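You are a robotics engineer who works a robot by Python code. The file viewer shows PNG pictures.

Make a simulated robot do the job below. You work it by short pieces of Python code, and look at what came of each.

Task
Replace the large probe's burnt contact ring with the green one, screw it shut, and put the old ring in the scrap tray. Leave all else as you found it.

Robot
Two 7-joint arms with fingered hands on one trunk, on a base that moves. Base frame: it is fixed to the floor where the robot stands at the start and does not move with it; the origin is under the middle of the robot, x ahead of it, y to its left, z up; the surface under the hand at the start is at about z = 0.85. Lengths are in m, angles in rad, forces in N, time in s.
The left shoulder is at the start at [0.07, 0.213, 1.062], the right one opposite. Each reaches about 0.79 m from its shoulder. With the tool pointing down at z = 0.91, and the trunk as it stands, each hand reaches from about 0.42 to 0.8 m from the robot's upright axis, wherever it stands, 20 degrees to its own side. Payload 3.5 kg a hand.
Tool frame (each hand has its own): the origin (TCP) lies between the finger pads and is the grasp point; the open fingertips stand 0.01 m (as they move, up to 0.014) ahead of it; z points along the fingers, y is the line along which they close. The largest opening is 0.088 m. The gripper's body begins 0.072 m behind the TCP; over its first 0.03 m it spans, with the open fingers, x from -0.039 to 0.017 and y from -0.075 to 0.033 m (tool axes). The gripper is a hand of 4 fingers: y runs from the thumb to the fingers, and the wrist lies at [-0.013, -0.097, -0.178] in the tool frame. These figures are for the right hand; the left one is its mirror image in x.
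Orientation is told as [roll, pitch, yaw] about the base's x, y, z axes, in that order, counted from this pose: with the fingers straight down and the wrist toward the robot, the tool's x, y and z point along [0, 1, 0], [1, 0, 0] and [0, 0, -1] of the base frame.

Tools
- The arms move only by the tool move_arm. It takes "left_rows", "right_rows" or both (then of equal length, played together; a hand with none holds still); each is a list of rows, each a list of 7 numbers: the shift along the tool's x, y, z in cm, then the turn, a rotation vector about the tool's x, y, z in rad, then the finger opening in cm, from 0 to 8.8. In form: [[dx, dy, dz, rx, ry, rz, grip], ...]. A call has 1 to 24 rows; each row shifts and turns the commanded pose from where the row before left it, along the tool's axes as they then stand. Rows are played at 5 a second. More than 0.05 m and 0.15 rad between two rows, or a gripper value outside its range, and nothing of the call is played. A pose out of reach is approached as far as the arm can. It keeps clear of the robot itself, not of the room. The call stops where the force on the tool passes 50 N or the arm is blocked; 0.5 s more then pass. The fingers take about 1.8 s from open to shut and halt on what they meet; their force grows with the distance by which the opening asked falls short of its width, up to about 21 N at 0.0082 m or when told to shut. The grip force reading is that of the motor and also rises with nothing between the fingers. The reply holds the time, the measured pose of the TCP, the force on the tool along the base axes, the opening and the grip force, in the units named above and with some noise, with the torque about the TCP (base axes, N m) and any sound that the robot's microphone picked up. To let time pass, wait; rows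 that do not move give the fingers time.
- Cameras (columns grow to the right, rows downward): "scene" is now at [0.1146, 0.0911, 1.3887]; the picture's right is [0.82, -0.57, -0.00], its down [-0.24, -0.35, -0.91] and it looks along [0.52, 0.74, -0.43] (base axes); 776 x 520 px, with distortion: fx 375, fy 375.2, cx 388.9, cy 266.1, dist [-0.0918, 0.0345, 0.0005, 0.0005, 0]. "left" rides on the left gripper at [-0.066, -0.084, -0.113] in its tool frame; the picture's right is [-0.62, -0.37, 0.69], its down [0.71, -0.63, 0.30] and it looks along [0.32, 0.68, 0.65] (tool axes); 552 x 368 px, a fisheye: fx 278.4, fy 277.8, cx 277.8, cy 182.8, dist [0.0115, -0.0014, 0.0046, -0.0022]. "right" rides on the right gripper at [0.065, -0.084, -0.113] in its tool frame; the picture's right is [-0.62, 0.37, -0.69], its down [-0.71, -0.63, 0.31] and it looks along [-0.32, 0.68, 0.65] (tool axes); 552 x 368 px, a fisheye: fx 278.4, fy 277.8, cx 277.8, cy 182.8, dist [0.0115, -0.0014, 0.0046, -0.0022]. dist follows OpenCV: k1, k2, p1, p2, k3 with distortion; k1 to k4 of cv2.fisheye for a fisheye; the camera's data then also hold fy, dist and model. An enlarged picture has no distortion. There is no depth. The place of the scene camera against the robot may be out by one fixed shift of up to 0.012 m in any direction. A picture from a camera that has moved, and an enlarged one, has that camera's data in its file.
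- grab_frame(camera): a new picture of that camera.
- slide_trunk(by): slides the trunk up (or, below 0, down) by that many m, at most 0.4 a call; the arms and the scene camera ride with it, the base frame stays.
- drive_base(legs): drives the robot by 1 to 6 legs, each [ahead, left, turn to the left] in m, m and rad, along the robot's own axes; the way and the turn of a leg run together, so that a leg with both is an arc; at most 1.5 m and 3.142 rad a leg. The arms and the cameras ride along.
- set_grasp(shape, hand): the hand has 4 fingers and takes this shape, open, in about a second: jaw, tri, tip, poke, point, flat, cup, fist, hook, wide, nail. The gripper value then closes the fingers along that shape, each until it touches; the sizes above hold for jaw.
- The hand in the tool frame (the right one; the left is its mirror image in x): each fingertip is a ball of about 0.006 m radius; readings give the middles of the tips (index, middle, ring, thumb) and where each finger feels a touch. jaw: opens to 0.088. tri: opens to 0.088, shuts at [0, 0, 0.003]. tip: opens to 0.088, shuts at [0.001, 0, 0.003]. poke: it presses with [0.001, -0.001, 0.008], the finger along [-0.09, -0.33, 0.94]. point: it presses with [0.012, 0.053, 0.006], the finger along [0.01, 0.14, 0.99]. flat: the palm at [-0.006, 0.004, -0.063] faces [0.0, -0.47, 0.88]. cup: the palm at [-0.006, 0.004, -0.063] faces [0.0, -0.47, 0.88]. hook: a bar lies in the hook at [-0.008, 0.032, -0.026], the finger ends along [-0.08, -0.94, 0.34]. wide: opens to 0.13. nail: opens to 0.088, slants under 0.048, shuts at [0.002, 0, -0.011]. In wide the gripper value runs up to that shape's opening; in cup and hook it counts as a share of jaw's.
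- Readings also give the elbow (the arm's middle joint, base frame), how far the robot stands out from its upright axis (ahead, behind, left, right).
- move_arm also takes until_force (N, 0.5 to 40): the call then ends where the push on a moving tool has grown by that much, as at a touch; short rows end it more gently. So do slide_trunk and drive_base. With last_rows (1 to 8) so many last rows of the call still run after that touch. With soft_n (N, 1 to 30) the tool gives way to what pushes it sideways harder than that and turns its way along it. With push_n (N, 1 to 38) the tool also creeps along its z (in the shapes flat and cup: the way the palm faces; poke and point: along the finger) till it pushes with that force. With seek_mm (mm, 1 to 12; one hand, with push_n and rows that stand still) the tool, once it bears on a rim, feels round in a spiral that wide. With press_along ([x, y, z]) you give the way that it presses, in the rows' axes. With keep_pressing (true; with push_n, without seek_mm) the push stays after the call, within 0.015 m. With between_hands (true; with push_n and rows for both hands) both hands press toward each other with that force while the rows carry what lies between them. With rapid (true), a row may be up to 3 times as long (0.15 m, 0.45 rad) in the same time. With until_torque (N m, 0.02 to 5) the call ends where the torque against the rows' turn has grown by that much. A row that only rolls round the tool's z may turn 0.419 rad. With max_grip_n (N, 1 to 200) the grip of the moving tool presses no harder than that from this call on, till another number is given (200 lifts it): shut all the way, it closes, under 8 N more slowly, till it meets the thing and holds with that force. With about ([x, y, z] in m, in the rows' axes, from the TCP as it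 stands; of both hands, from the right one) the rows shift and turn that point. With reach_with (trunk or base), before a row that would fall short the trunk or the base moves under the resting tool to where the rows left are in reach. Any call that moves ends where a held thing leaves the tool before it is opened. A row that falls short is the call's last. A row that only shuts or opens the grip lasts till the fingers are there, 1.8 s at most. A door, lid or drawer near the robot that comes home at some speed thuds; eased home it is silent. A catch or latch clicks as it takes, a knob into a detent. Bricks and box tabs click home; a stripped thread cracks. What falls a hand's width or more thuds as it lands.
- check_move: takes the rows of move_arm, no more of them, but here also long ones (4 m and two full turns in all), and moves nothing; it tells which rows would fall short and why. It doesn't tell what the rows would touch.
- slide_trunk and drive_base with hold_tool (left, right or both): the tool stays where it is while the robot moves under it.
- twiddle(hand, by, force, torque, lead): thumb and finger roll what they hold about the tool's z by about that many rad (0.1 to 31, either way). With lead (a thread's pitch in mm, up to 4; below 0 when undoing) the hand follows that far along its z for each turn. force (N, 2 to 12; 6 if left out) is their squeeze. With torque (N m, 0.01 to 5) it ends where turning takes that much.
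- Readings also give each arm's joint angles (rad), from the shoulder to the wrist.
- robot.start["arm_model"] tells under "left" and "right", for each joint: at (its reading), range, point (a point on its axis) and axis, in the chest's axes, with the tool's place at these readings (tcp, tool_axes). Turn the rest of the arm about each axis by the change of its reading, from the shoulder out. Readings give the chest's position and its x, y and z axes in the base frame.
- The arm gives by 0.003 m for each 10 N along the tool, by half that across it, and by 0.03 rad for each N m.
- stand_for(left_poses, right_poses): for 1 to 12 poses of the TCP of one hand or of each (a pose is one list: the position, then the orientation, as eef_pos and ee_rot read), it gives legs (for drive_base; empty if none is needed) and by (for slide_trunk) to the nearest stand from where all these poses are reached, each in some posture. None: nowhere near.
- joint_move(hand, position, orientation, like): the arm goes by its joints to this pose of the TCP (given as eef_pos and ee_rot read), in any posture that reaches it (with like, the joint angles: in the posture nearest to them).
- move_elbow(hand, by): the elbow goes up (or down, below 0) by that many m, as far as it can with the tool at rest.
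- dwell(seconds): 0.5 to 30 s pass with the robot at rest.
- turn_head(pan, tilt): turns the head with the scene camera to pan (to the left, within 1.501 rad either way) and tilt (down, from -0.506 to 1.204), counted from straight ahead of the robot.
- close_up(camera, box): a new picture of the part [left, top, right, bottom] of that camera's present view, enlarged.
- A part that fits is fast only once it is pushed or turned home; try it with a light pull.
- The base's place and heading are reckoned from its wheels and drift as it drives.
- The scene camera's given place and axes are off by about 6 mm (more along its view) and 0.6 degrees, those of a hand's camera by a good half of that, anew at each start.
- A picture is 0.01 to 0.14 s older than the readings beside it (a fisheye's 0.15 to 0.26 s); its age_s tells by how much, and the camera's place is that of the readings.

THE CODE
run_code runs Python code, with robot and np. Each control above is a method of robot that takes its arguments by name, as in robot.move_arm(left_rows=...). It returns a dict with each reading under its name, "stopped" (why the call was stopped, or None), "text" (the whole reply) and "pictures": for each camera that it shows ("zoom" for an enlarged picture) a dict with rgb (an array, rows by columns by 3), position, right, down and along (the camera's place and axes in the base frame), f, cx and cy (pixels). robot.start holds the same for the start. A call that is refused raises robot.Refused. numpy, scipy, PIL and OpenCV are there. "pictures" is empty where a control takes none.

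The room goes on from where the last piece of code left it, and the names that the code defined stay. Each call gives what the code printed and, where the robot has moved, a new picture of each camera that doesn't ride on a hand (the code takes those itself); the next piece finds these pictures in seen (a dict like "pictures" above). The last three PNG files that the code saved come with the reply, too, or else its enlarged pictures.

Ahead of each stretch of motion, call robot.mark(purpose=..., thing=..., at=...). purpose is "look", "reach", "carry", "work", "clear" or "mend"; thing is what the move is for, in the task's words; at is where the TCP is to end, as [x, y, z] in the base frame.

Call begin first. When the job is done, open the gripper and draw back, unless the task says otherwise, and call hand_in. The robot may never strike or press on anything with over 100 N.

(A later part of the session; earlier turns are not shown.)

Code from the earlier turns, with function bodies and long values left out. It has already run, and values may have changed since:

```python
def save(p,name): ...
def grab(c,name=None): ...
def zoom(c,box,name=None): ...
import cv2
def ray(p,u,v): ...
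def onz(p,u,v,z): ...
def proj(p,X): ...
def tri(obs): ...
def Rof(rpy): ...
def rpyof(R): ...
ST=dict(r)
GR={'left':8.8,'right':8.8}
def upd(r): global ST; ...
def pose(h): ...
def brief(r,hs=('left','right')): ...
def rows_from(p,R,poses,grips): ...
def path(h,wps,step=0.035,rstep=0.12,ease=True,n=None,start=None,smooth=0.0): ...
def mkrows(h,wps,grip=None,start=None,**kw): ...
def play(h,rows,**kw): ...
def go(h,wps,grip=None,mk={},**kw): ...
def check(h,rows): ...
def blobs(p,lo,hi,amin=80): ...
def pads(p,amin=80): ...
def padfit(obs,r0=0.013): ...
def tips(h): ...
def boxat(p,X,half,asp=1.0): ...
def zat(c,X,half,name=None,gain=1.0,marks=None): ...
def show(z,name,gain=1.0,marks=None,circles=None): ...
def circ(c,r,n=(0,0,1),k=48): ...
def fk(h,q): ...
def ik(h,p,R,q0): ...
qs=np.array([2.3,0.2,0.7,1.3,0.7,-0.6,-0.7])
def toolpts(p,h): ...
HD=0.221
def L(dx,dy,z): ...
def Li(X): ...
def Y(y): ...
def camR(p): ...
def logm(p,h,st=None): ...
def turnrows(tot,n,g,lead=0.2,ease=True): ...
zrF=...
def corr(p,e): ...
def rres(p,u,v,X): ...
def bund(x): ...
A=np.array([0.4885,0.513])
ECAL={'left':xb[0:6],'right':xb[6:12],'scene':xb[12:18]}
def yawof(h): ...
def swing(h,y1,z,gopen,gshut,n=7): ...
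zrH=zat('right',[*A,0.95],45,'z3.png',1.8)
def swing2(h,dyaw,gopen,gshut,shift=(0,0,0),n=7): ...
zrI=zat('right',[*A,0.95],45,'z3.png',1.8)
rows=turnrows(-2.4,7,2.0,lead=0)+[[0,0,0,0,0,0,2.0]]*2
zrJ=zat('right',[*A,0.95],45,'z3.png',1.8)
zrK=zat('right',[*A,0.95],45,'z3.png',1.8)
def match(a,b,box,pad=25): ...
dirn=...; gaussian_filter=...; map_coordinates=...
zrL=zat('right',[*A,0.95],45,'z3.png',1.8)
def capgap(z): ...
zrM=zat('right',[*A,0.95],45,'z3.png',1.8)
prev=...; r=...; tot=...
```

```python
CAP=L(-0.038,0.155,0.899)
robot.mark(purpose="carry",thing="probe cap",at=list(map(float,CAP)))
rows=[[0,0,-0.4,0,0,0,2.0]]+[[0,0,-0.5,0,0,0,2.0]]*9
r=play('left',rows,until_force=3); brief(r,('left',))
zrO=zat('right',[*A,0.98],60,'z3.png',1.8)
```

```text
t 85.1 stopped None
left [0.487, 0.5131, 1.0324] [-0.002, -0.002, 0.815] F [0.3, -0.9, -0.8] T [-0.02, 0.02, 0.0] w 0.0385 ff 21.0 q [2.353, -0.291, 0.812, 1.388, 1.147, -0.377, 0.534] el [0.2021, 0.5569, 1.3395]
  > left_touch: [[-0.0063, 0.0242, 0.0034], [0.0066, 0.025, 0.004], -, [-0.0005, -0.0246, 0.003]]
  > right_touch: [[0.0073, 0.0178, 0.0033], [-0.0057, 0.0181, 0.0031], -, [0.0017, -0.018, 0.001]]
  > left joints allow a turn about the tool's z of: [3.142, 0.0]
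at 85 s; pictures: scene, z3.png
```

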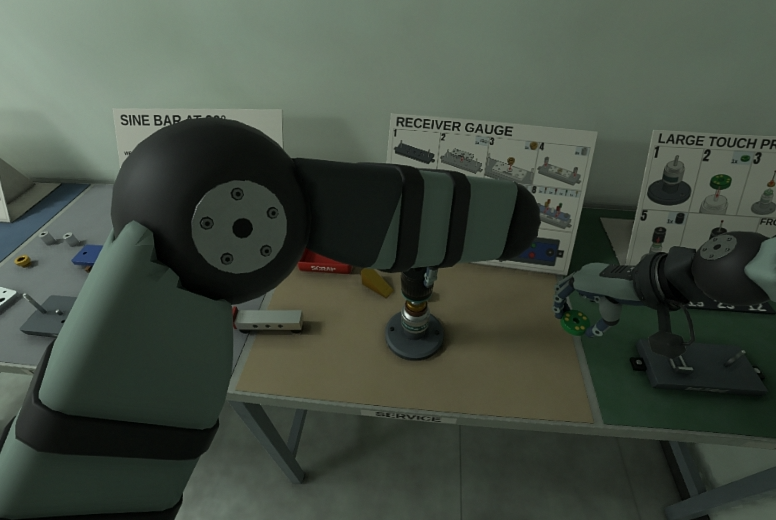

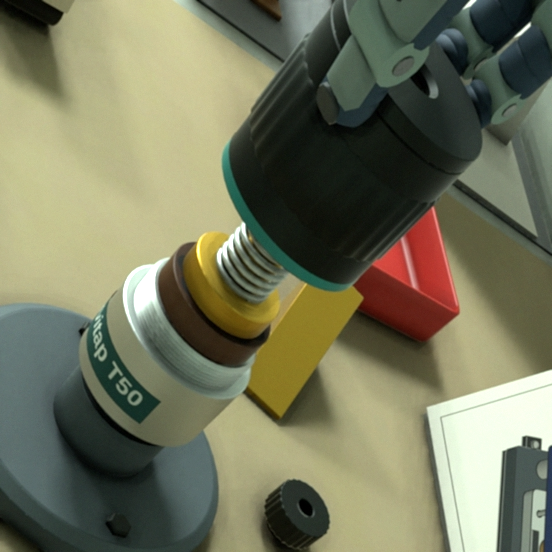

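```python
p,R=pose('left')
wps=[(np.r_[p[:2],1.088],Y(0.45)),(L(-0.015,0.06,1.092),Y(0.2)),(L(-0.036,0.145,1.03),Y(-0.15)),(CAP+[0,0,0.06],Y(-0.25)),(CAP+[0,0,0.012],Y(-0.25))]
rows=mkrows('left',wps,step=0.028,smooth=0.45)
ps=path('left',wps,step=0.028,smooth=0.45); print(np.array([np.r_[Li(q),q[2]] for q,_ in ps]))
check('left',rows)
r=play('left',rows); brief(r,('left',))
r=play('left',[[0,0,0.3,0,0,0,2.0]]*7,until_force=2); brief(r,('left',))
zsP=zat('scene',[*A,0.97],40,'z2.png',1.8)
zrP=zat('right',[*A,0.975],55,'z3.png',1.6)
```

```text
[[-0.0014  0.0004  1.0439]
 [-0.0014  0.0004  1.0658]
 [-0.0026  0.0057  1.0863]
 [-0.0079  0.0287  1.0899]
 [-0.0135  0.0535  1.0909]
 [-0.0188  0.0752  1.0809]
 [-0.0238  0.0955  1.0661]
 [-0.0288  0.1158  1.0513]
 [-0.0338  0.1361  1.0364]
 [-0.0364  0.147   1.0156]
 [-0.0371  0.1506  0.9902]
 [-0.0378  0.154   0.9648]
 [-0.038   0.155   0.9392]
 [-0.038   0.155   0.92  ]
 [-0.038   0.155   0.911 ]]
every row is in reach
left fingertips at the last pose, as now bent (base frame): [[0.444, 0.648, 0.907], [0.446, 0.662, 0.906], [0.414, 0.678, 0.964], [0.39, 0.657, 0.906]]
t 89.3 stopped None
left [0.4182, 0.6562, 0.909] [-0.005, -0.003, -0.031] F [0.4, 0.4, -1.3] T [-0.01, -0.01, -0.02] w 0.0384 ff 20.6 q [2.238, 0.525, 0.559, 2.044, 0.463, 0.326, -0.51] el [0.1623, 0.7923, 1.3006]
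  > left_touch: [[-0.0058, 0.024, 0.0028], [0.0056, 0.0245, 0.0033], -, [0.0007, -0.0249, 0.0035]]
  > right_touch: [[0.0069, 0.0187, 0.003], [-0.0061, 0.0181, 0.0026], -, [0.0021, -0.0184, 0.0019]]
  > left joints allow a turn about the tool's z of: [3.491, -2.269]
t 90.8 stopped stopped in row 5 (left hand): the force on the tool changed by as much as was asked; the commanded pose now lies on the row's line, as far along as the tool got
left [0.418, 0.6554, 0.9011] [-0.003, -0.003, -0.031] F [-0.1, 0.4, 0.1] T [0.04, -0.01, 0.02] w 0.0383 ff 21.3 q [2.211, 0.518, 0.553, 2.037, 0.447, 0.346, -0.515] el [0.1692, 0.7923, 1.2972]
  > left_touch: [[-0.0061, 0.0238, 0.0026], [0.0059, 0.0247, 0.0034], -, [0.001, -0.0251, 0.0027]]
  > right_touch: [[0.0071, 0.0186, 0.0027], [-0.0059, 0.0185, 0.0029], -, [0.0009, -0.0181, 0.0012]]
  > left joints allow a turn about the tool's z of: [3.665, -2.443]
  > stopped in row 5 (left hand): the force on the tool changed by as much as was asked; the commanded pose now lies on the row's line, as far along as the tool got
at 91 s; pictures: scene, z2.png, z3.png
```

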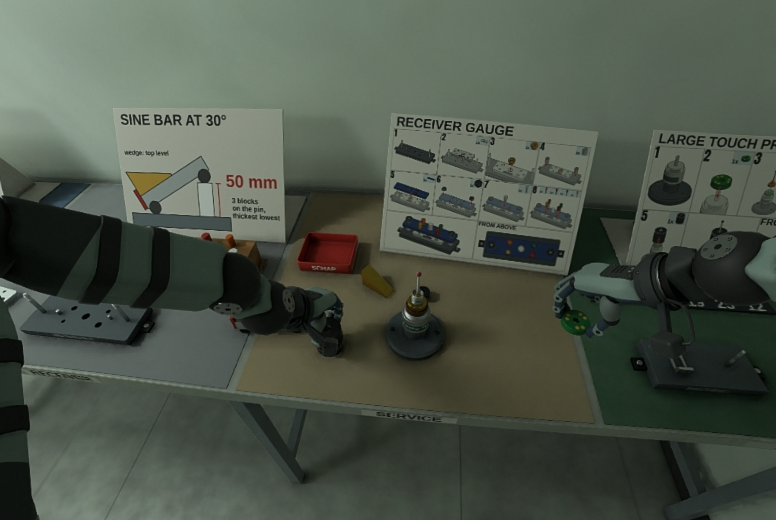

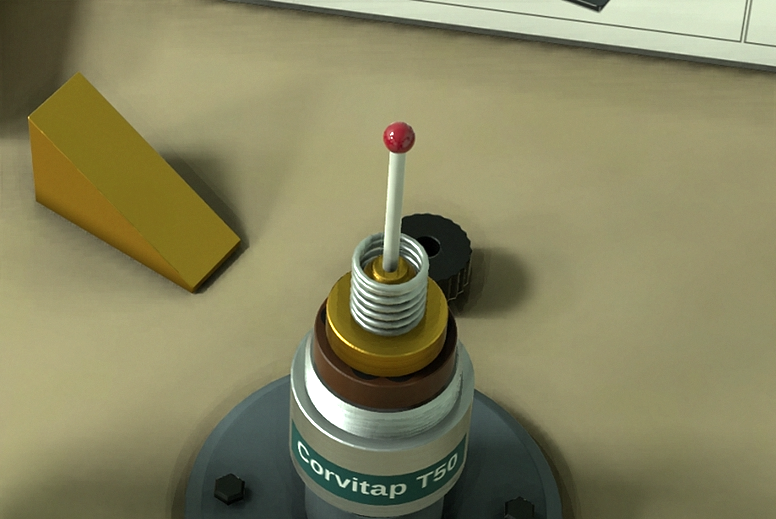

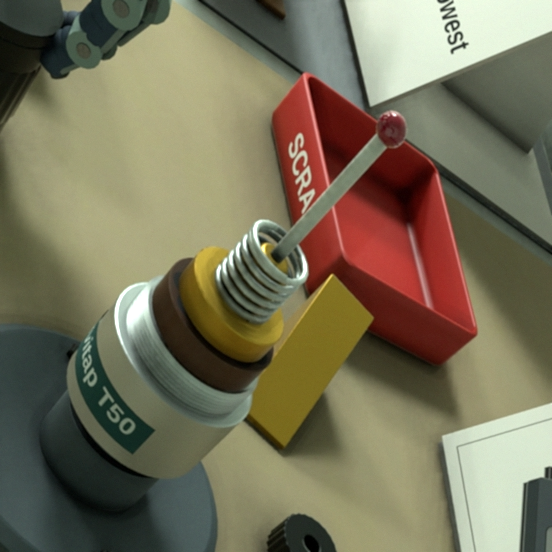

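```python
CAPL=pose('left')[0].copy()
zlCap=zat('left',CAPL,80,'z1.png',1.6); zlCapt=toolpts(zlCap,'left')
a=corr(zsP,ECAL['scene']); b=corr(zrP,ECAL['right'])
ball,res=tri([(a,399,137),(b,391,129)]); print('ball',ball,res)
sp,res=tri([(a,390,260),(b,279.5,253)]); print('spring top',sp,res)
hb,res=tri([(a,390,268),(b,277,256)]); print('hub top',hb,res)
ax=ball[:2]
zb=ball[2]
Cs=[([*ax,zb-0.0425],0.0095),([*ax,zb-0.0665],0.0152),([*ax,zb-0.0745],0.0152),([*ax,zb-0.0745],0.0183),([*ax,zb-0.0845],0.0183),([*ax,zb-0.0965],0.0245)]
a2=corr(zat('scene',[*A,0.95],22),ECAL['scene']); b2=corr(zat('right',[*A,0.95],36),ECAL['right'])
show(a2,'z2.png',1.6,circles=Cs); show(b2,'z3.png',1.6,circles=Cs)
```

```text
ball [0.4889 0.5146 1.0174] [0.0001 0.0001]
spring top [0.4892 0.5147 0.97  ] [0.0001 0.0001]
hub top [0.4886 0.5143 0.9686] [0.0005 0.0005]
at 91 s; pictures: z1.png, z2.png, z3.png
```

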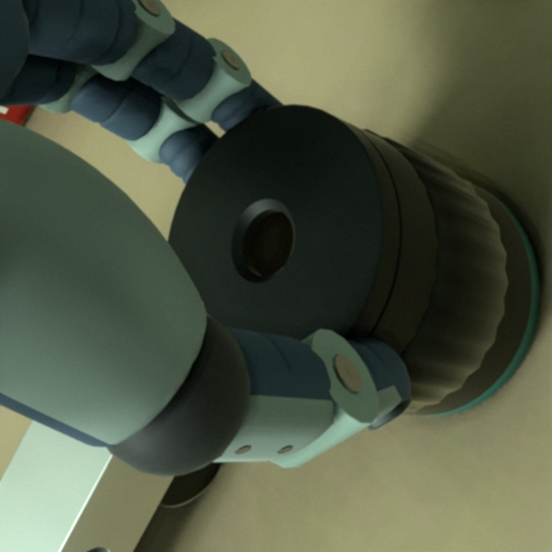

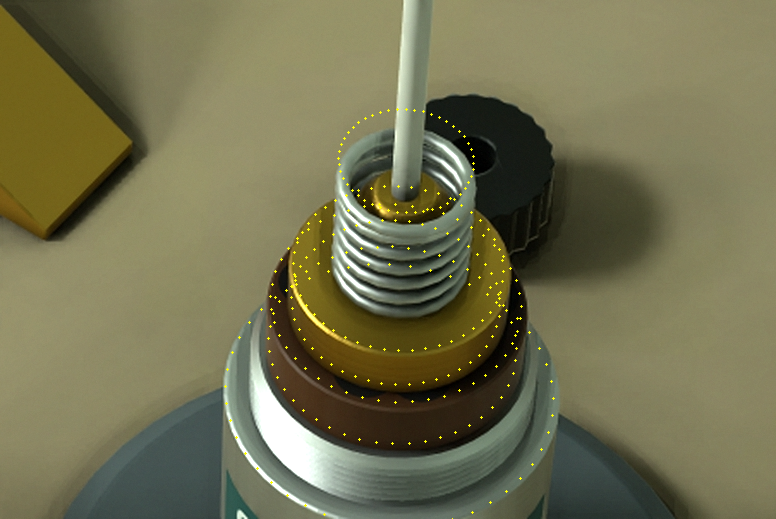

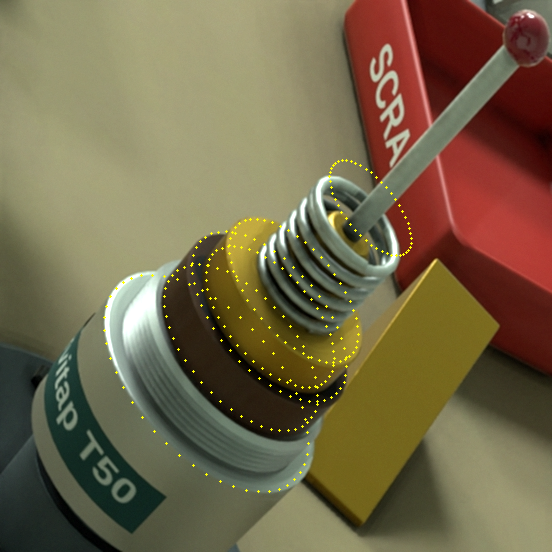

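```python
A=np.array([0.488,0.5138])
robot.mark(purpose="clear",thing="probe cap",at=list(map(float,CAPL+[0,0,0.04])))
r=play('left',[[0,0,0,0,0,0,6.2],[0,0,-1.2,0,0,0,6.2],[0,0,-2.4,0,0,0,6.2]]); 
robot.mark(purpose="reach",thing="stylus carrier with spring",at=list(map(float,L(0,0,0.987))))
r=go('left',[(L(-0.03,0.12,1.02),Y(-0.5)),(L(-0.01,0.04,1.06),Y(-0.8)),(L(0,0,1.055),Y(-0.9))],step=0.032,smooth=0.8)
r=upd(robot.set_grasp(shape='tip',hand='left')); GR['left']=8.8; print(r['left_fingertips'])
zlQ=zat('left',[*A,0.99],75,'z1.png',1.6,tips('left')); STQ=dict(ST)
```

```text
t 96.2 stopped None
left [0.4888, 0.5137, 1.057] [-0.004, 0.004, -0.675] F [-0.7, -0.6, 0.0] T [0.02, 0.01, 0.02] w 0.0631 ff 0.1 q [2.346, 0.248, 0.789, 1.597, 0.353, -0.384, -0.845] el [0.1799, 0.7139, 1.3492]
  > right_touch: [[0.0065, 0.0184, 0.0026], [-0.0053, 0.0182, 0.0032], -, [0.0009, -0.0176, 0.0021]]
  > left joints allow a turn about the tool's z of: [1.571, -1.396]
[[-0.0007, 0.0448, 0.003], [0.0079, -0.0027, -0.0383], [0.0209, -0.0063, -0.0458], [-0.0003, -0.0499, 0.001]]
at 97 s; pictures: scene, z1.png
```

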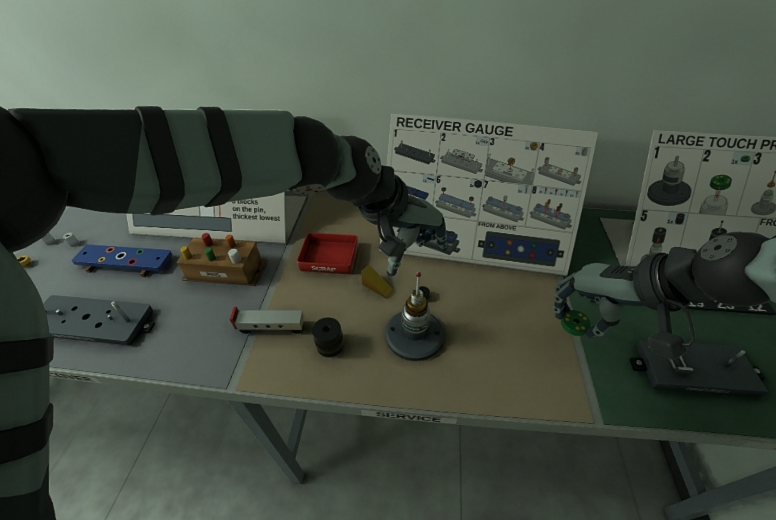

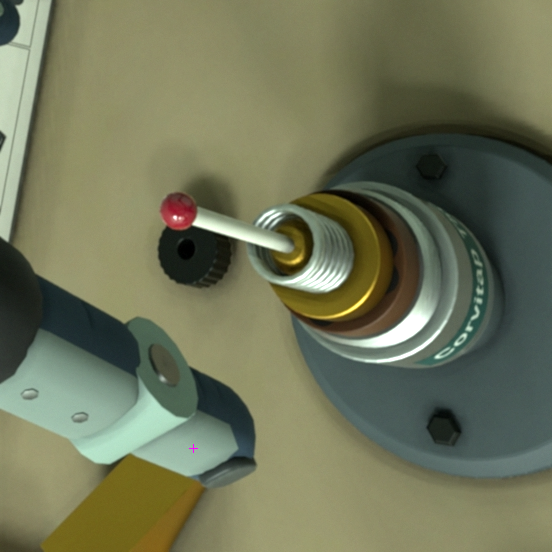

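```python
q=corr(zlQ,ECAL['left']); print(onz(q,178.5,211,1.019),onz(q,281,244,0.972),tri([(q,178.5,211),(a,399,137)]))
r=go('left',[(L(0,0,1.009),Y(-0.9))],grip=2.2,n=7); print(r['left_fingertips'])
zlR=zat('left',[*A,1.005],50,'z1.png',1.6); STR=dict(ST)
zsR=zat('scene',[*A,1.01],22,'z2.png',1.8)
zrR=zat('right',[*A,1.015],36,'z3.png',1.6)
```

```text
[0.488  0.5153 1.019 ] [0.4889 0.5156 0.972 ] (array([0.4905, 0.5151, 1.0156]), array([0.0002, 0.0002]))
t 101.0 stopped None
left [0.488, 0.5143, 1.0064] [0.004, 0.0, -0.685] F [0.1, 1.1, -0.4] T [0.03, -0.01, 0.01] w 0.0233 ff 0.1 q [2.262, 0.241, 0.75, 1.635, 0.302, -0.269, -0.876] el [0.1955, 0.7169, 1.3265]
  > right_touch: [[0.0075, 0.0175, 0.0032], [-0.0062, 0.0171, 0.0023], -, [0.0007, -0.0181, 0.0019]]
  > left joints allow a turn about the tool's z of: [1.571, -1.571]
[[-0.0008, 0.0155, 0.0026], [0.0066, -0.0026, -0.0399], [0.0218, -0.0054, -0.0472], [0.0001, -0.0171, 0.0024]]
at 101 s; pictures: scene, z1.png, z2.png, z3.png
```

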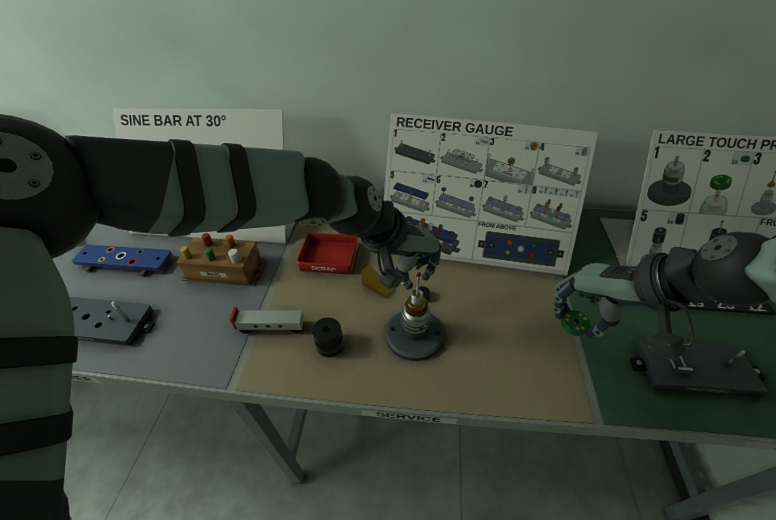

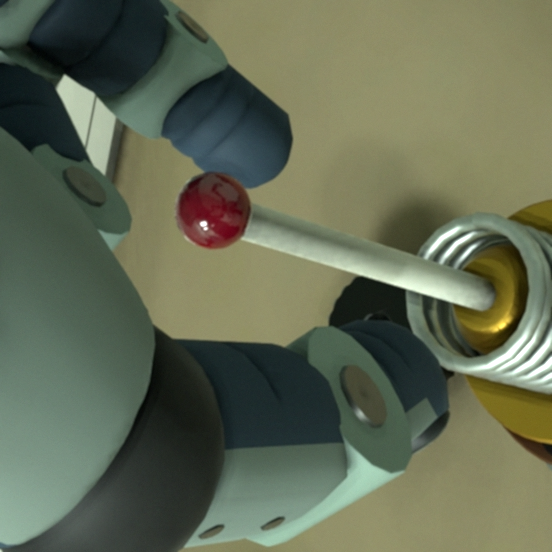

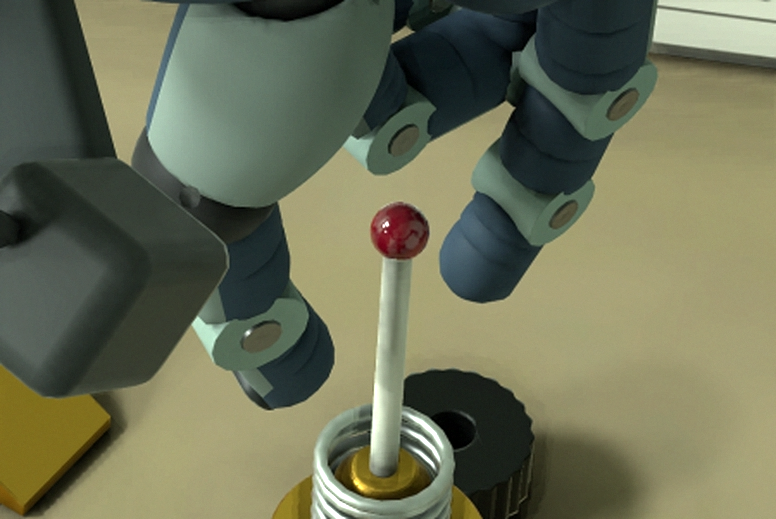

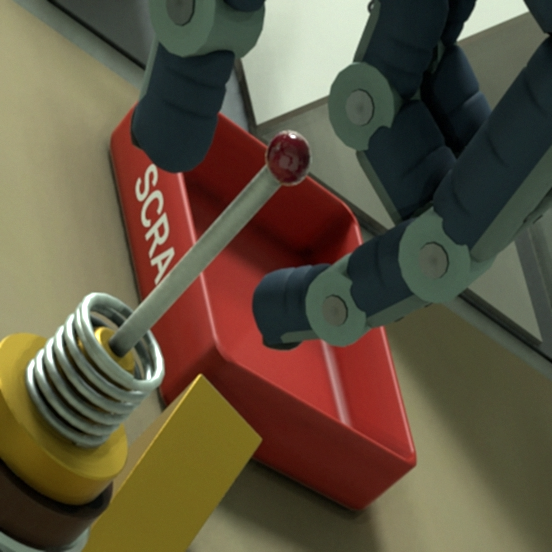

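```python
a=corr(zsR,ECAL['scene']); b=corr(zrR,ECAL['right']); c=corr(zlR,ECAL['left'])
ti=tri([(a,481,261),(b,292,308)]);tt=tri([(a,293,366),(b,178,132)]);bl=tri([(a,400,231),(b,289,157)]);sb=tri([(a,384,468),(b,122,345)])
print(ti,tt,bl,sb,sep='\n')
p,R=pose('left')
for n,X in(('index',ti),('thumb',tt),('ball',bl),('stem base',sb)): print(n,R.T@(X[0]-p)*1000)
print('ball (left cam)',tri([(a,400,231),(b,289,157),(c,213,210)]))
```

```text
(array([0.504 , 0.5058, 1.    ]), array([0.001, 0.001]))
(array([0.4768, 0.5252, 1.001 ]), array([0.0009, 0.0009]))
(array([0.49  , 0.5148, 1.0163]), array([0., 0.]))
(array([0.4899, 0.5145, 0.9679]), array([0.0007, 0.0007]))
index [ 3.5517 17.7665  6.434 ]
thumb [  1.2882 -15.5801   5.3875]
ball [ 1.6524  1.2241 -9.897 ]
stem base [ 1.2092  1.3643 38.4992]
ball (left cam) (array([0.4896, 0.5143, 1.0166]), array([0.0004, 0.0001, 0.0004]))
at 101 s; pictures: none, as the robot has not moved
```

```python
r=play('left',[[0,0,0,0,0,0,0.0]],max_grip_n=10); brief(r,('left',)); print(r['left_fingertips'])
zlS=zat('left',[*A,1.005],50,'z1.png',1.6); STS=dict(ST)
zsS=zat('scene',[*A,0.995],26,'z2.png',1.8)
```

```text
t 102.5 stopped None
left [0.4881, 0.5143, 1.0067] [0.004, 0.0, -0.685] F [0.2, 0.5, 0.9] T [-0.03, 0.0, 0.0] w 0.0018 ff 9.3 q [2.264, 0.243, 0.75, 1.635, 0.302, -0.269, -0.876] el [0.1955, 0.7169, 1.3265]
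  > left_mean force: [0.3, -0.04, 0.08]
  > left_touch: [[-0.0035, -0.0004, 0.0033], -, -, [-0.0029, -0.0037, 0.0026]]
  > right_mean force: [0.19, 0.14, -0.31]
  > right_touch: [[0.0071, 0.0171, 0.003], [-0.0059, 0.0181, 0.0027], -, [0.0007, -0.0176, 0.0019]]
  > left joints allow a turn about the tool's z of: [1.571, -1.571]
[[-0.0021, 0.003, 0.0024], [0.0072, -0.0026, -0.0407], [0.0206, -0.0057, -0.0475], [0.0003, -0.008, 0.0021]]
at 102 s; pictures: scene, z1.png, z2.png
```

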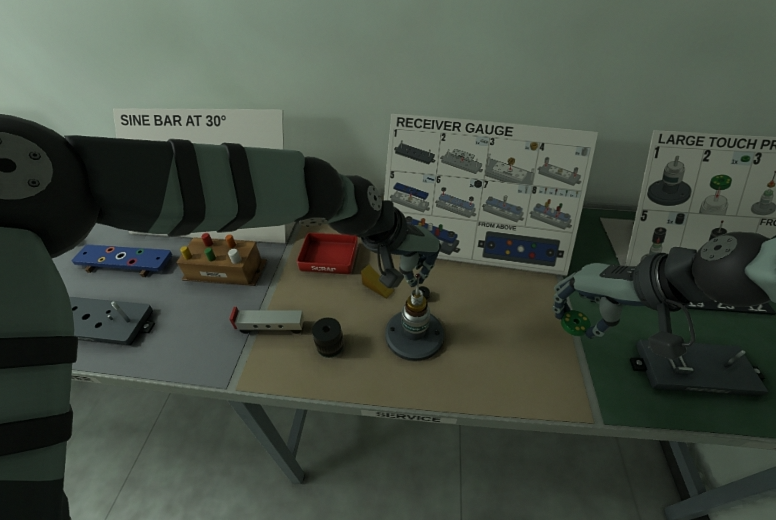

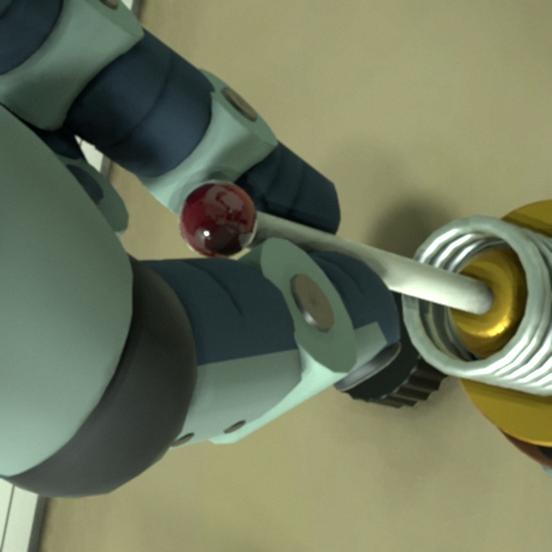

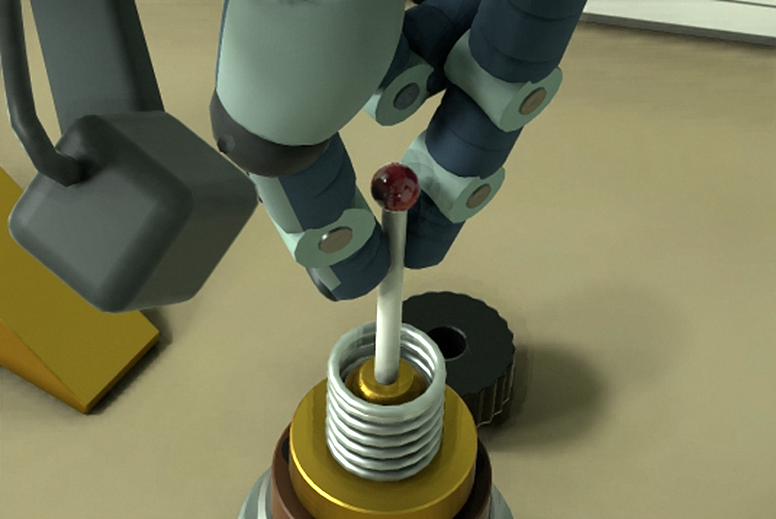

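```python
r=upd(robot.dwell(seconds=0.5)); brief(r,('left',)); print(r['left_fingertips'])
zrS=zat('right',[*A,1.005],30,'z3.png',1.8)
zlS2=zat('left',[*A,1.005],50,'z1.png',1.6)
```

```text
t 103.0 stopped None
left [0.4885, 0.5144, 1.0068] [0.004, 0.0, -0.685] F [1.1, 0.6, 0.8] T [-0.01, -0.01, 0.0] w 0.0003 ff 0.0 q [2.264, 0.243, 0.75, 1.635, 0.302, -0.269, -0.876] el [0.1955, 0.7169, 1.3265]
  > left_mean force: [2.18, 0.06, 0.08]
  > left_touch: [-, -, -, [-0.0042, -0.0031, 0.0012]]
  > right_mean force: [-0.19, 0.04, 0.23]
  > right_touch: [[0.0054, 0.0178, 0.0029], [-0.0056, 0.0181, 0.0028], -, [-0.0008, -0.0176, 0.0024]]
[[-0.003, 0.0035, 0.0037], [0.0075, -0.0042, -0.0414], [0.0206, -0.0057, -0.0475], [0.0004, -0.0052, 0.0012]]
at 103 s; pictures: scene, z3.png, z1.png
```

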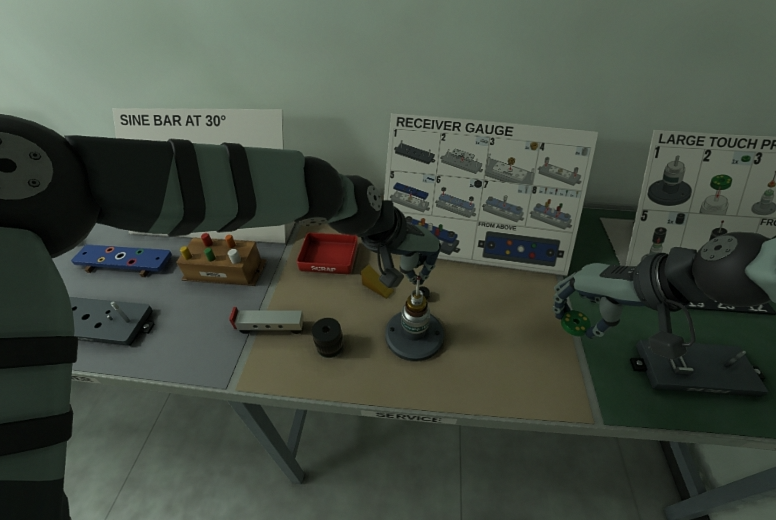

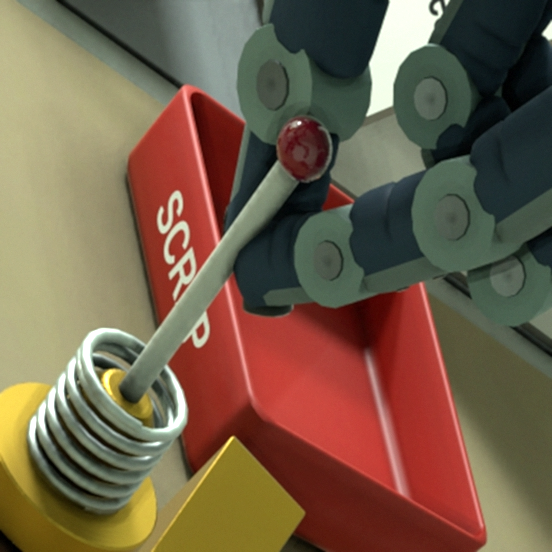

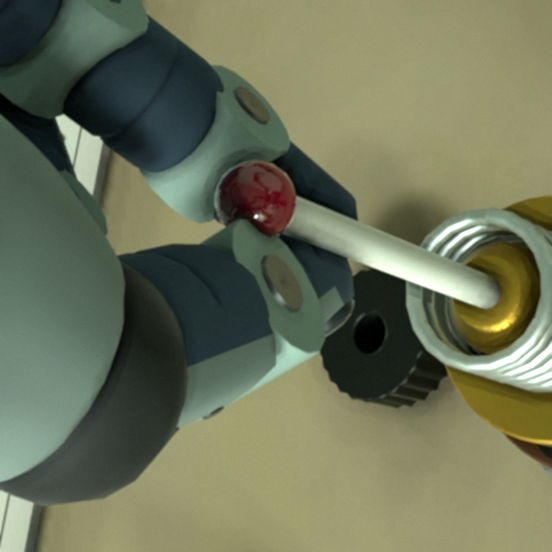

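```python
A=np.array([0.488,0.5128])
robot.mark(purpose="mend",thing="spring",at=list(map(float,L(0,0,1.03))))
r=play('left',[[0,0,0,0,0,0,3.0],[0,0,-1.0,0,0,0,4.0],[0,0,-1.4,0,0,0,5.0]],max_grip_n=8); brief(r,('left',))
r=upd(robot.set_grasp(shape='tri',hand='left')); GR['left']=8.8; print(r['left_fingertips'])
robot.mark(purpose="reach",thing="spring",at=list(map(float,L(0,0,0.968))))
r=go('left',[(L(0,0,0.985),Y(-0.9))],grip=3.4,n=6)
r=go('left',[(L(0,0,0.9685),Y(-0.9))],step=0.005,ease=False,mk=dict(until_force=2)); print(r['left_fingertips'])
zlT=zat('left',[*A,0.97],60,'z1.png',1.6); STT=dict(ST)
zsT=zat('scene',[*A,0.985],30,'z2.png',1.8)
zrT=zat('right',[*A,0.99],45,'z3.png',1.6)
```

```text
t 105.1 stopped None
left [0.4883, 0.5152, 1.0309] [0.004, 0.0, -0.685] F [-0.5, 0.0, -0.6] T [-0.01, 0.0, -0.02] w 0.0456 ff 0.1 q [2.311, 0.244, 0.763, 1.623, 0.318, -0.325, -0.86] el [0.1883, 0.7163, 1.3373]
  > right_touch: [[0.006, 0.018, 0.0034], [-0.0061, 0.0182, 0.004], -, [0.0005, -0.018, 0.0021]]
  > left joints allow a turn about the tool's z of: [1.571, -1.571]
[[-0.007, 0.0479, 0.0028], [0.007, 0.0466, 0.0043], [0.0207, -0.0064, -0.0462], [0.0004, -0.049, 0.0]]
t 107.6 stopped None
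left [0.4876, 0.512, 0.9867] [0.002, 0.004, -0.676] F [0.4, -0.4, -0.7] T [-0.01, 0.0, 0.0] w 0.035 ff 0.1 q [2.213, 0.241, 0.759, 1.642, 0.311, -0.216, -0.888] el [0.2025, 0.7166, 1.3152]
  > right_touch: [[0.0075, 0.0185, 0.0026], [-0.0068, 0.0176, 0.0023], -, [0.0012, -0.0181, 0.0016]]
  > left joints allow a turn about the tool's z of: [1.745, -1.571]
t 108.8 stopped None
left [0.4867, 0.5129, 0.9674] [-0.002, -0.004, -0.675] F [-0.5, -1.0, 0.3] T [0.02, -0.02, -0.02] w 0.0347 ff 0.0 q [2.173, 0.241, 0.745, 1.646, 0.284, -0.178, -0.902] el [0.2096, 0.7198, 1.3066]
  > right_touch: [[0.0054, 0.0172, 0.0027], [-0.0064, 0.0182, 0.0036], -, [0.0015, -0.0178, 0.0025]]
  > left joints allow a turn about the tool's z of: [1.571, -1.571]
[[-0.0082, 0.0237, 0.0031], [0.0061, 0.0231, 0.0036], [0.0207, -0.0064, -0.0462], [-0.0001, -0.0229, 0.0024]]
at 109 s; pictures: scene, z1.png, z2.png, z3.png
```

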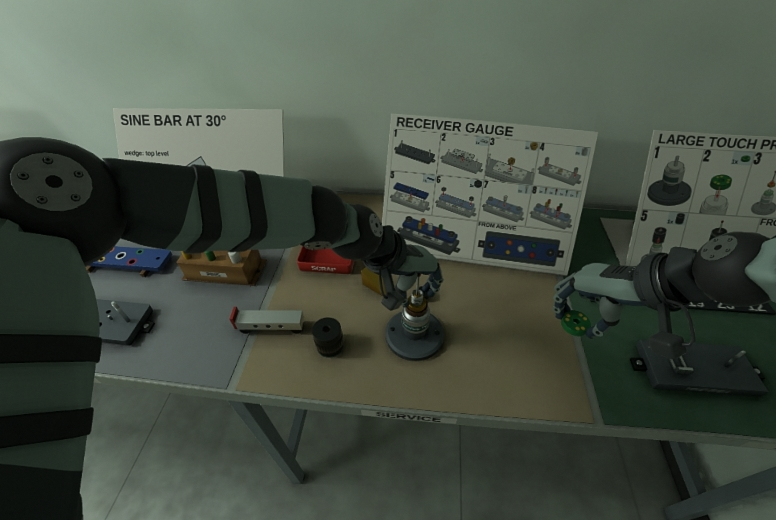

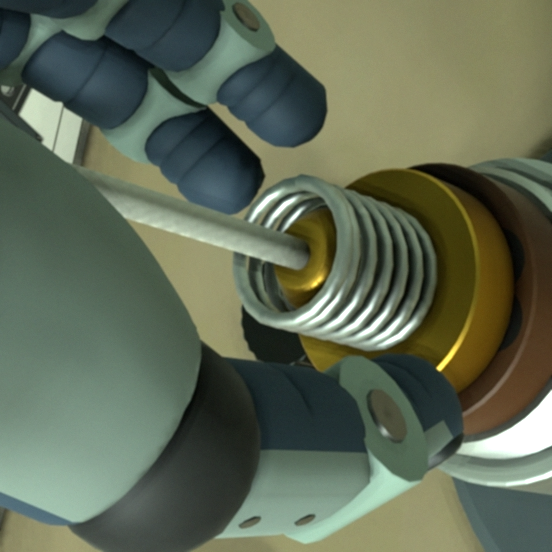

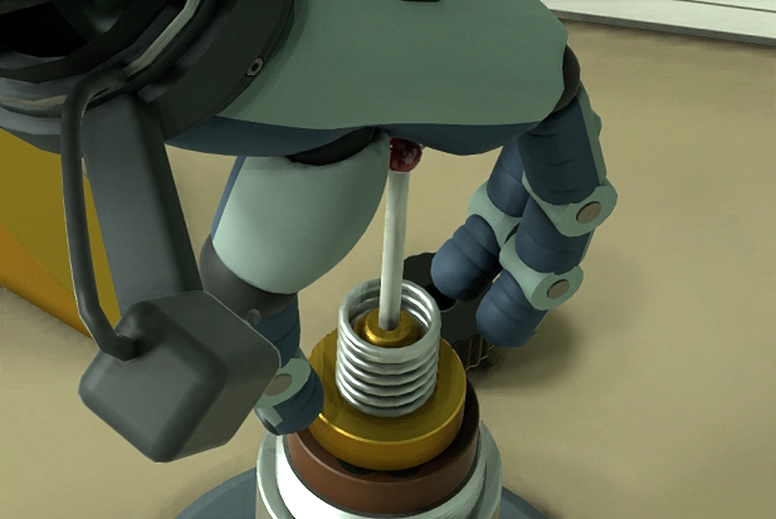

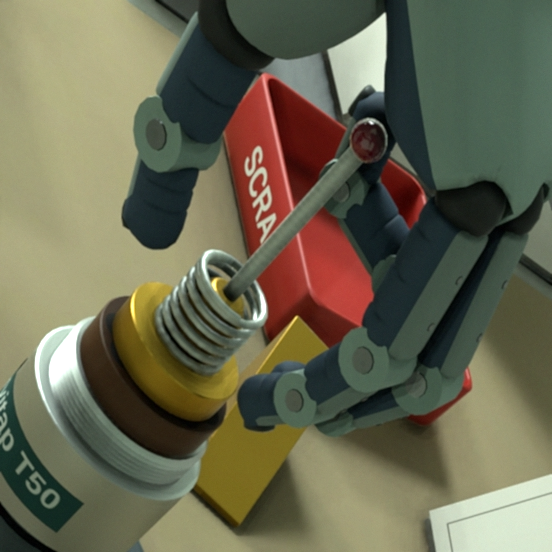

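```python
a=corr(zsT,ECAL['scene']); b=corr(zrT,ECAL['right']); c=corr(zlT,ECAL['left'])
p,R=pose('left')
for n,X in(('index',tri([(a,508,318),(b,266,403)])),('thumb',tri([(a,293,404),(b,153,220)])),('ball',tri([(a,403,153),(b,369,140)])),('spring',tri([(a,389,313),(b,234,289)])),('spring3',tri([(a,389,313),(b,234,289),(c,294,254)]))): print(n,R.T@(X[0]-p)*1000,X[1])
r=play('left',[[0,0,0,0,0,0,0.5]],max_grip_n=5); brief(r,('left',)); print(r['left_fingertips'])
zlU=zat('left',[*A,0.97],60,'z1.png',1.6); STU=dict(ST)
zrU=zat('right',[*A,0.99],45,'z3.png',1.6)
```

```text
index [-4.4466 25.2586  5.3304] [0.0011 0.0011]
thumb [  1.9028 -22.0922   5.7592] [0.001 0.001]
ball [  2.8623   1.6871 -49.0784] [0.0001 0.0001]
spring [ 3.954   1.6772 -1.5849] [0.0003 0.0003]
spring3 [ 3.7855  1.3548 -1.0362] [0.0009 0.0004 0.0012]
t 110.1 stopped None
left [0.4867, 0.5128, 0.9676] [-0.002, -0.004, -0.675] F [-0.5, -0.3, -0.7] T [0.02, -0.01, -0.02] w 0.0158 ff 3.9 q [2.173, 0.241, 0.745, 1.646, 0.284, -0.178, -0.902] el [0.2096, 0.7198, 1.3066]
  > left_mean force: [-0.01, -0.19, -0.11]
  > left_touch: [[-0.0054, 0.0094, 0.0017], [0.0047, 0.0087, 0.0032], -, [0.0008, -0.0086, 0.0024]]
  > right_mean force: [-0.05, 0.09, -0.14]
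  > right_touch: [[0.0058, 0.0178, 0.003], [-0.0061, 0.0186, 0.0038], -, [0.0011, -0.0185, 0.0021]]
  > left joints allow a turn about the tool's z of: [1.571, -1.571]
[[-0.0074, 0.0127, 0.0031], [0.0078, 0.0139, 0.0033], [0.0202, -0.0055, -0.0501], [0.0003, -0.0141, 0.0023]]
at 110 s; pictures: scene, z1.png, z3.png
```

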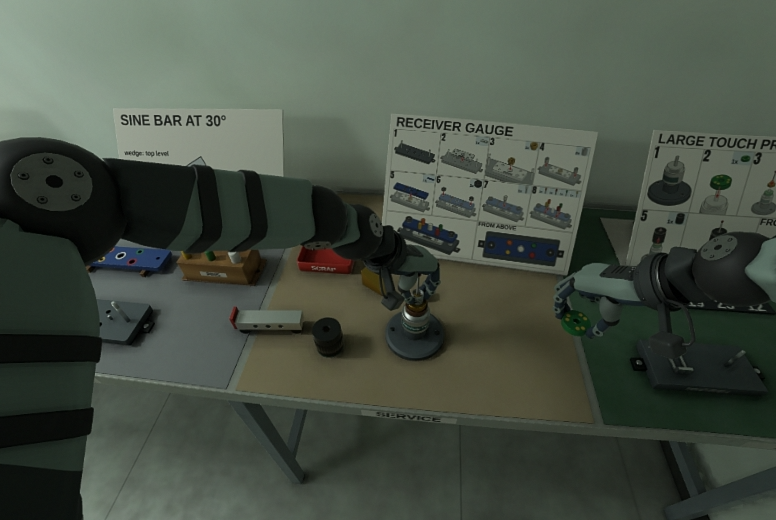

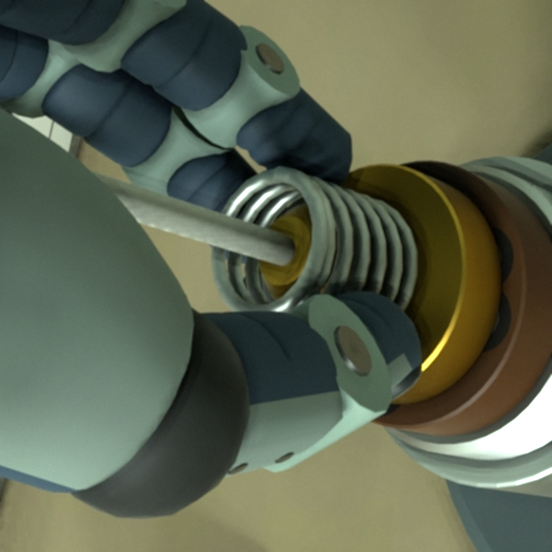

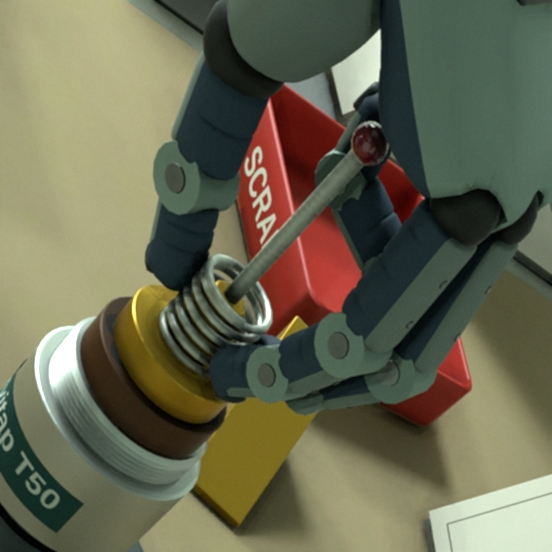

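```python
A=np.array([0.488,0.5133])
SPR=L(-0.082,0.078,0.8656); CAR=L(0.012,0.098,0.871)
def P6(X,y): return [*map(float,X),0,0,HD+y]
print(robot.stand_for(right_poses=[P6(SPR,0.5),P6(CAR,0.3),P6(CAPL,0.6)],left_poses=[P6(SPR,-0.6),P6(CAR,-0.4)])['text'])
zlUt=toolpts(zlU,'left')
robot.mark(purpose="carry",thing="spring",at=list(map(float,SPR)))
p,R=pose('left')
wps=[(np.r_[A-[0.0005,0],1.055],Y(-0.9)),(L(-0.03,0.03,1.055),Y(-0.8)),(L(-0.072,0.07,0.99),Y(-0.65)),(SPR+[0,0,0.06],Y(-0.6)),(SPR+[0,0,0.009],Y(-0.6))]
kw=dict(step=0.022,smooth=0.4)
ps=path('left',wps,**kw); print(np.array([np.r_[Li(q),q[2]] for q,_ in ps]))
rows=mkrows('left',wps,**kw); c=robot.check_move(left_rows=rows)['text']; print(c)
```

```text
legs: [[0.075, 0.0, 0.0]]
by: 0.0
[[-0.0013 -0.0002  0.9767]
 [-0.0011 -0.0001  0.994 ]
 [-0.0009 -0.      1.0143]
 [-0.0007  0.      1.0346]
 [-0.0022  0.0018  1.0525]
 [-0.0147  0.0145  1.055 ]
 [-0.0286  0.0285  1.0536]
 [-0.0391  0.0387  1.0409]
 [-0.0489  0.048   1.0257]
 [-0.0587  0.0573  1.0106]
 [-0.0684  0.0666  0.9954]
 [-0.074   0.0716  0.9772]
 [-0.0771  0.0741  0.9573]
 [-0.0802  0.0765  0.9374]
 [-0.082   0.078   0.9173]
 [-0.082   0.078   0.8969]
 [-0.082   0.078   0.8817]
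 [-0.082   0.078   0.8746]]
every row is in reach
left fingertips at the last pose, as now bent (base frame): [[0.402, 0.56, 0.871], [0.408, 0.573, 0.871], [0.395, 0.593, 0.924], [0.379, 0.577, 0.872]]
at 110 s; pictures: scene
```

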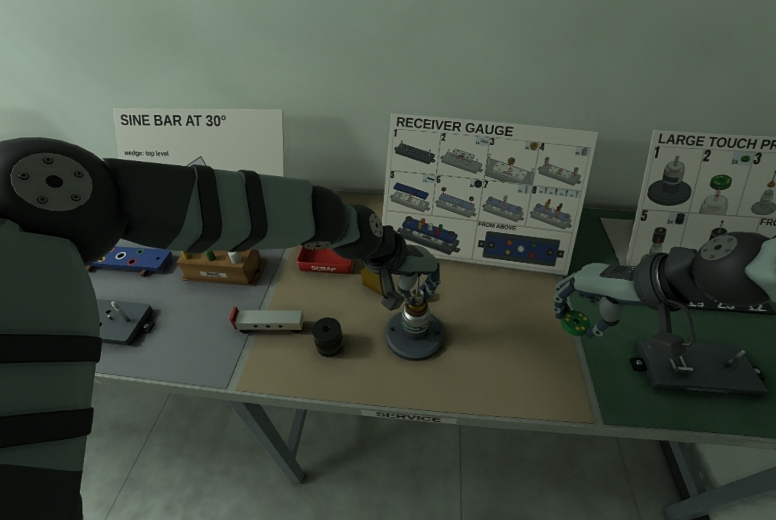

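```python
for n,X in (('SPR',SPR),('CAR',CAR),('CAP',CAPL),('probe',L(0,0,0.94))):
    for y in (0.2,0.5,0.9):
        print(n,y,repr(robot.stand_for(right_poses=[P6(X,y)])['text']),end=' | ')
        q,e=ik('right',np.r_[Li(X)+[0.545,0],X[2]-1.16],Rof([0,0,y]),qs); print(q.round(2),round(e,2))
print(robot.stand_for(left_poses=[P6(SPR,-0.6),P6(CAR,-0.4)])['text'])
```

```text
SPR 0.2 'legs: []\nby: 0.0' | [ 1.87 -0.16  1.03  1.7   1.    0.42  0.07] 0.0
SPR 0.5 'legs: []\nby: 0.0' | [ 1.86 -0.01  1.02  1.76  0.77  0.43 -0.35] 0.0
SPR 0.9 'legs: []\nby: 0.0' | [ 1.84  0.11  0.97  1.74  0.48  0.24 -0.89] 0.0
CAR 0.2 'legs: [[0.075, 0.0, 0.0]]\nby: 0.0' | [ 1.79 -0.21  0.99  1.22  0.87  0.22 -0.27] 0.0
CAR 0.5 'legs: [[0.0, 0.075, 0.0]]\nby: 0.0' | [ 1.76 -0.09  1.03  1.28  0.69  0.18 -0.64] 0.0
CAR 0.9 'legs: [[0.0, 0.0, 0.262]]\nby: 0.0' | [ 1.75 -0.01  0.99  1.24  0.47 -0.06 -1.05] 0.0
CAP 0.2 'legs: [[0.075, 0.0, 0.0]]\nby: 0.0' | [ 1.78 -0.32  1.21  1.2   1.1   0.3  -0.22] 0.0
CAP 0.5 'legs: [[0.075, 0.0, 0.0]]\nby: 0.0' | [ 1.8  -0.2   1.17  1.33  0.87  0.24 -0.51] 0.0
CAP 0.9 'legs: [[0.075, 0.0, 0.0]]\nby: 0.0' | [ 1.8  -0.1   1.11  1.34  0.62  0.04 -0.93] 0.0
probe 0.2 'legs: []\nby: 0.0' | [ 2.06  0.1   0.94  1.66  0.82  0.19 -0.21] 0.0
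probe 0.5 'legs: []\nby: 0.0' | [ 2.05  0.21  0.92  1.68  0.62  0.13 -0.58] 0.0
probe 0.9 'legs: []\nby: 0.0' | [ 2.02  0.28  0.89  1.6   0.42 -0.11 -1.02] 0.0
legs: []
by: 0.0
at 110 s; pictures: scene
```

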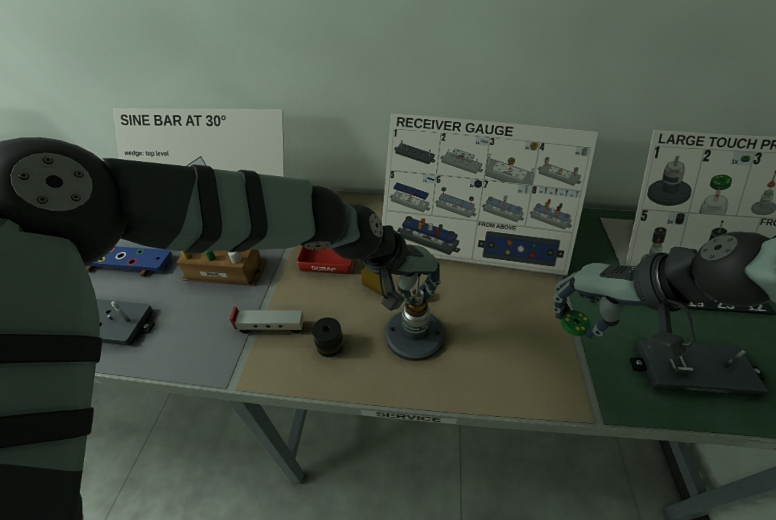

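```python
WAITL=L(0.03,0.36,1.03)
for n,X,y in (('CAR',CAR,0.4),('CAP',CAPL,0.6),('CAP',CAPL,0.9),('SPR',SPR,0.6)):
    lr=mkrows('left',[(WAITL,Y(0))],n=1,ease=False)
    rr=mkrows('right',[(np.r_[X[:2],1.06],Y(y)),(X,None)],n=6,ease=False)
    lr=lr+[[0,0,0,0,0,0,0.5]]*len(rr); rr=[[0,0,0,0,0,0,2.0]]+rr
    print(n,y,robot.check_move(left_rows=lr,right_rows=rr)['text'].split('\n')[0])
```

```text
CAR 0.4 every row is in reach
CAP 0.6 every row is in reach
CAP 0.9 every row is in reach
SPR 0.6 every row is in reach
at 110 s; pictures: scene
```

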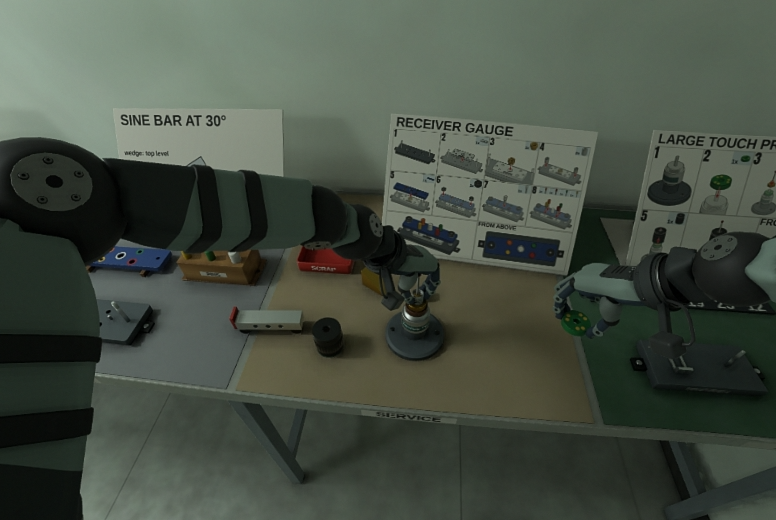

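```python
r=play('left',rows); brief(r,('left',))
zlV=zat('left',pose('left')[0],60,'z1.png',1.6)
r=play('left',[[0,0,0.2,0,0,0,0.5]]*7,until_force=1.5); brief(r,('left',))
zlV2=zat('left',pose('left')[0],60,'z2.png',1.6)
zrV=zat('right',pose('left')[0],30,'z3.png',1.6)
```

```text
t 114.2 stopped None
left [0.3943, 0.5719, 0.8737] [-0.003, 0.0, -0.385] F [0.1, -0.2, 0.3] T [-0.01, -0.03, 0.0] w 0.0146 ff 4.8 q [2.11, 0.424, 0.604, 2.086, 0.293, 0.368, -0.766] el [0.1944, 0.7748, 1.2775]
  > left_touch: [[-0.0055, 0.009, 0.0024], [0.004, 0.0093, 0.0034], -, [0.0011, -0.009, 0.0015]]
  > right_touch: [[0.0061, 0.0178, 0.0028], [-0.0058, 0.0185, 0.0022], -, [0.0021, -0.0181, 0.0024]]
  > left joints allow a turn about the tool's z of: [2.967, -2.443]
t 116.3 stopped stopped in row 7 (left hand): the force on the tool changed by as much as was asked; the commanded pose now lies on the row's line, as far along as the tool got
left [0.3925, 0.5718, 0.8619] [-0.003, 0.0, -0.385] F [0.5, 1.0, 0.3] T [-0.03, -0.04, -0.02] w 0.0156 ff 5.5 q [2.075, 0.417, 0.595, 2.072, 0.271, 0.389, -0.784] el [0.2019, 0.7725, 1.269]
  > left_touch: [[-0.0057, 0.0087, 0.0037], [0.0051, 0.0098, 0.0035], -, [0.0009, -0.0085, 0.0017]]
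  > right_touch: [[0.0067, 0.0176, 0.0029], [-0.0057, 0.0176, 0.0032], -, [0.0008, -0.0181, 0.0025]]
  > left joints allow a turn about the tool's z of: [2.967, -2.443]
  > stopped in row 7 (left hand): the force on the tool changed by as much as was asked; the commanded pose now lies on the row's line, as far along as the tool got
at 116 s; pictures: scene, z1.png, z2.png, z3.png
```

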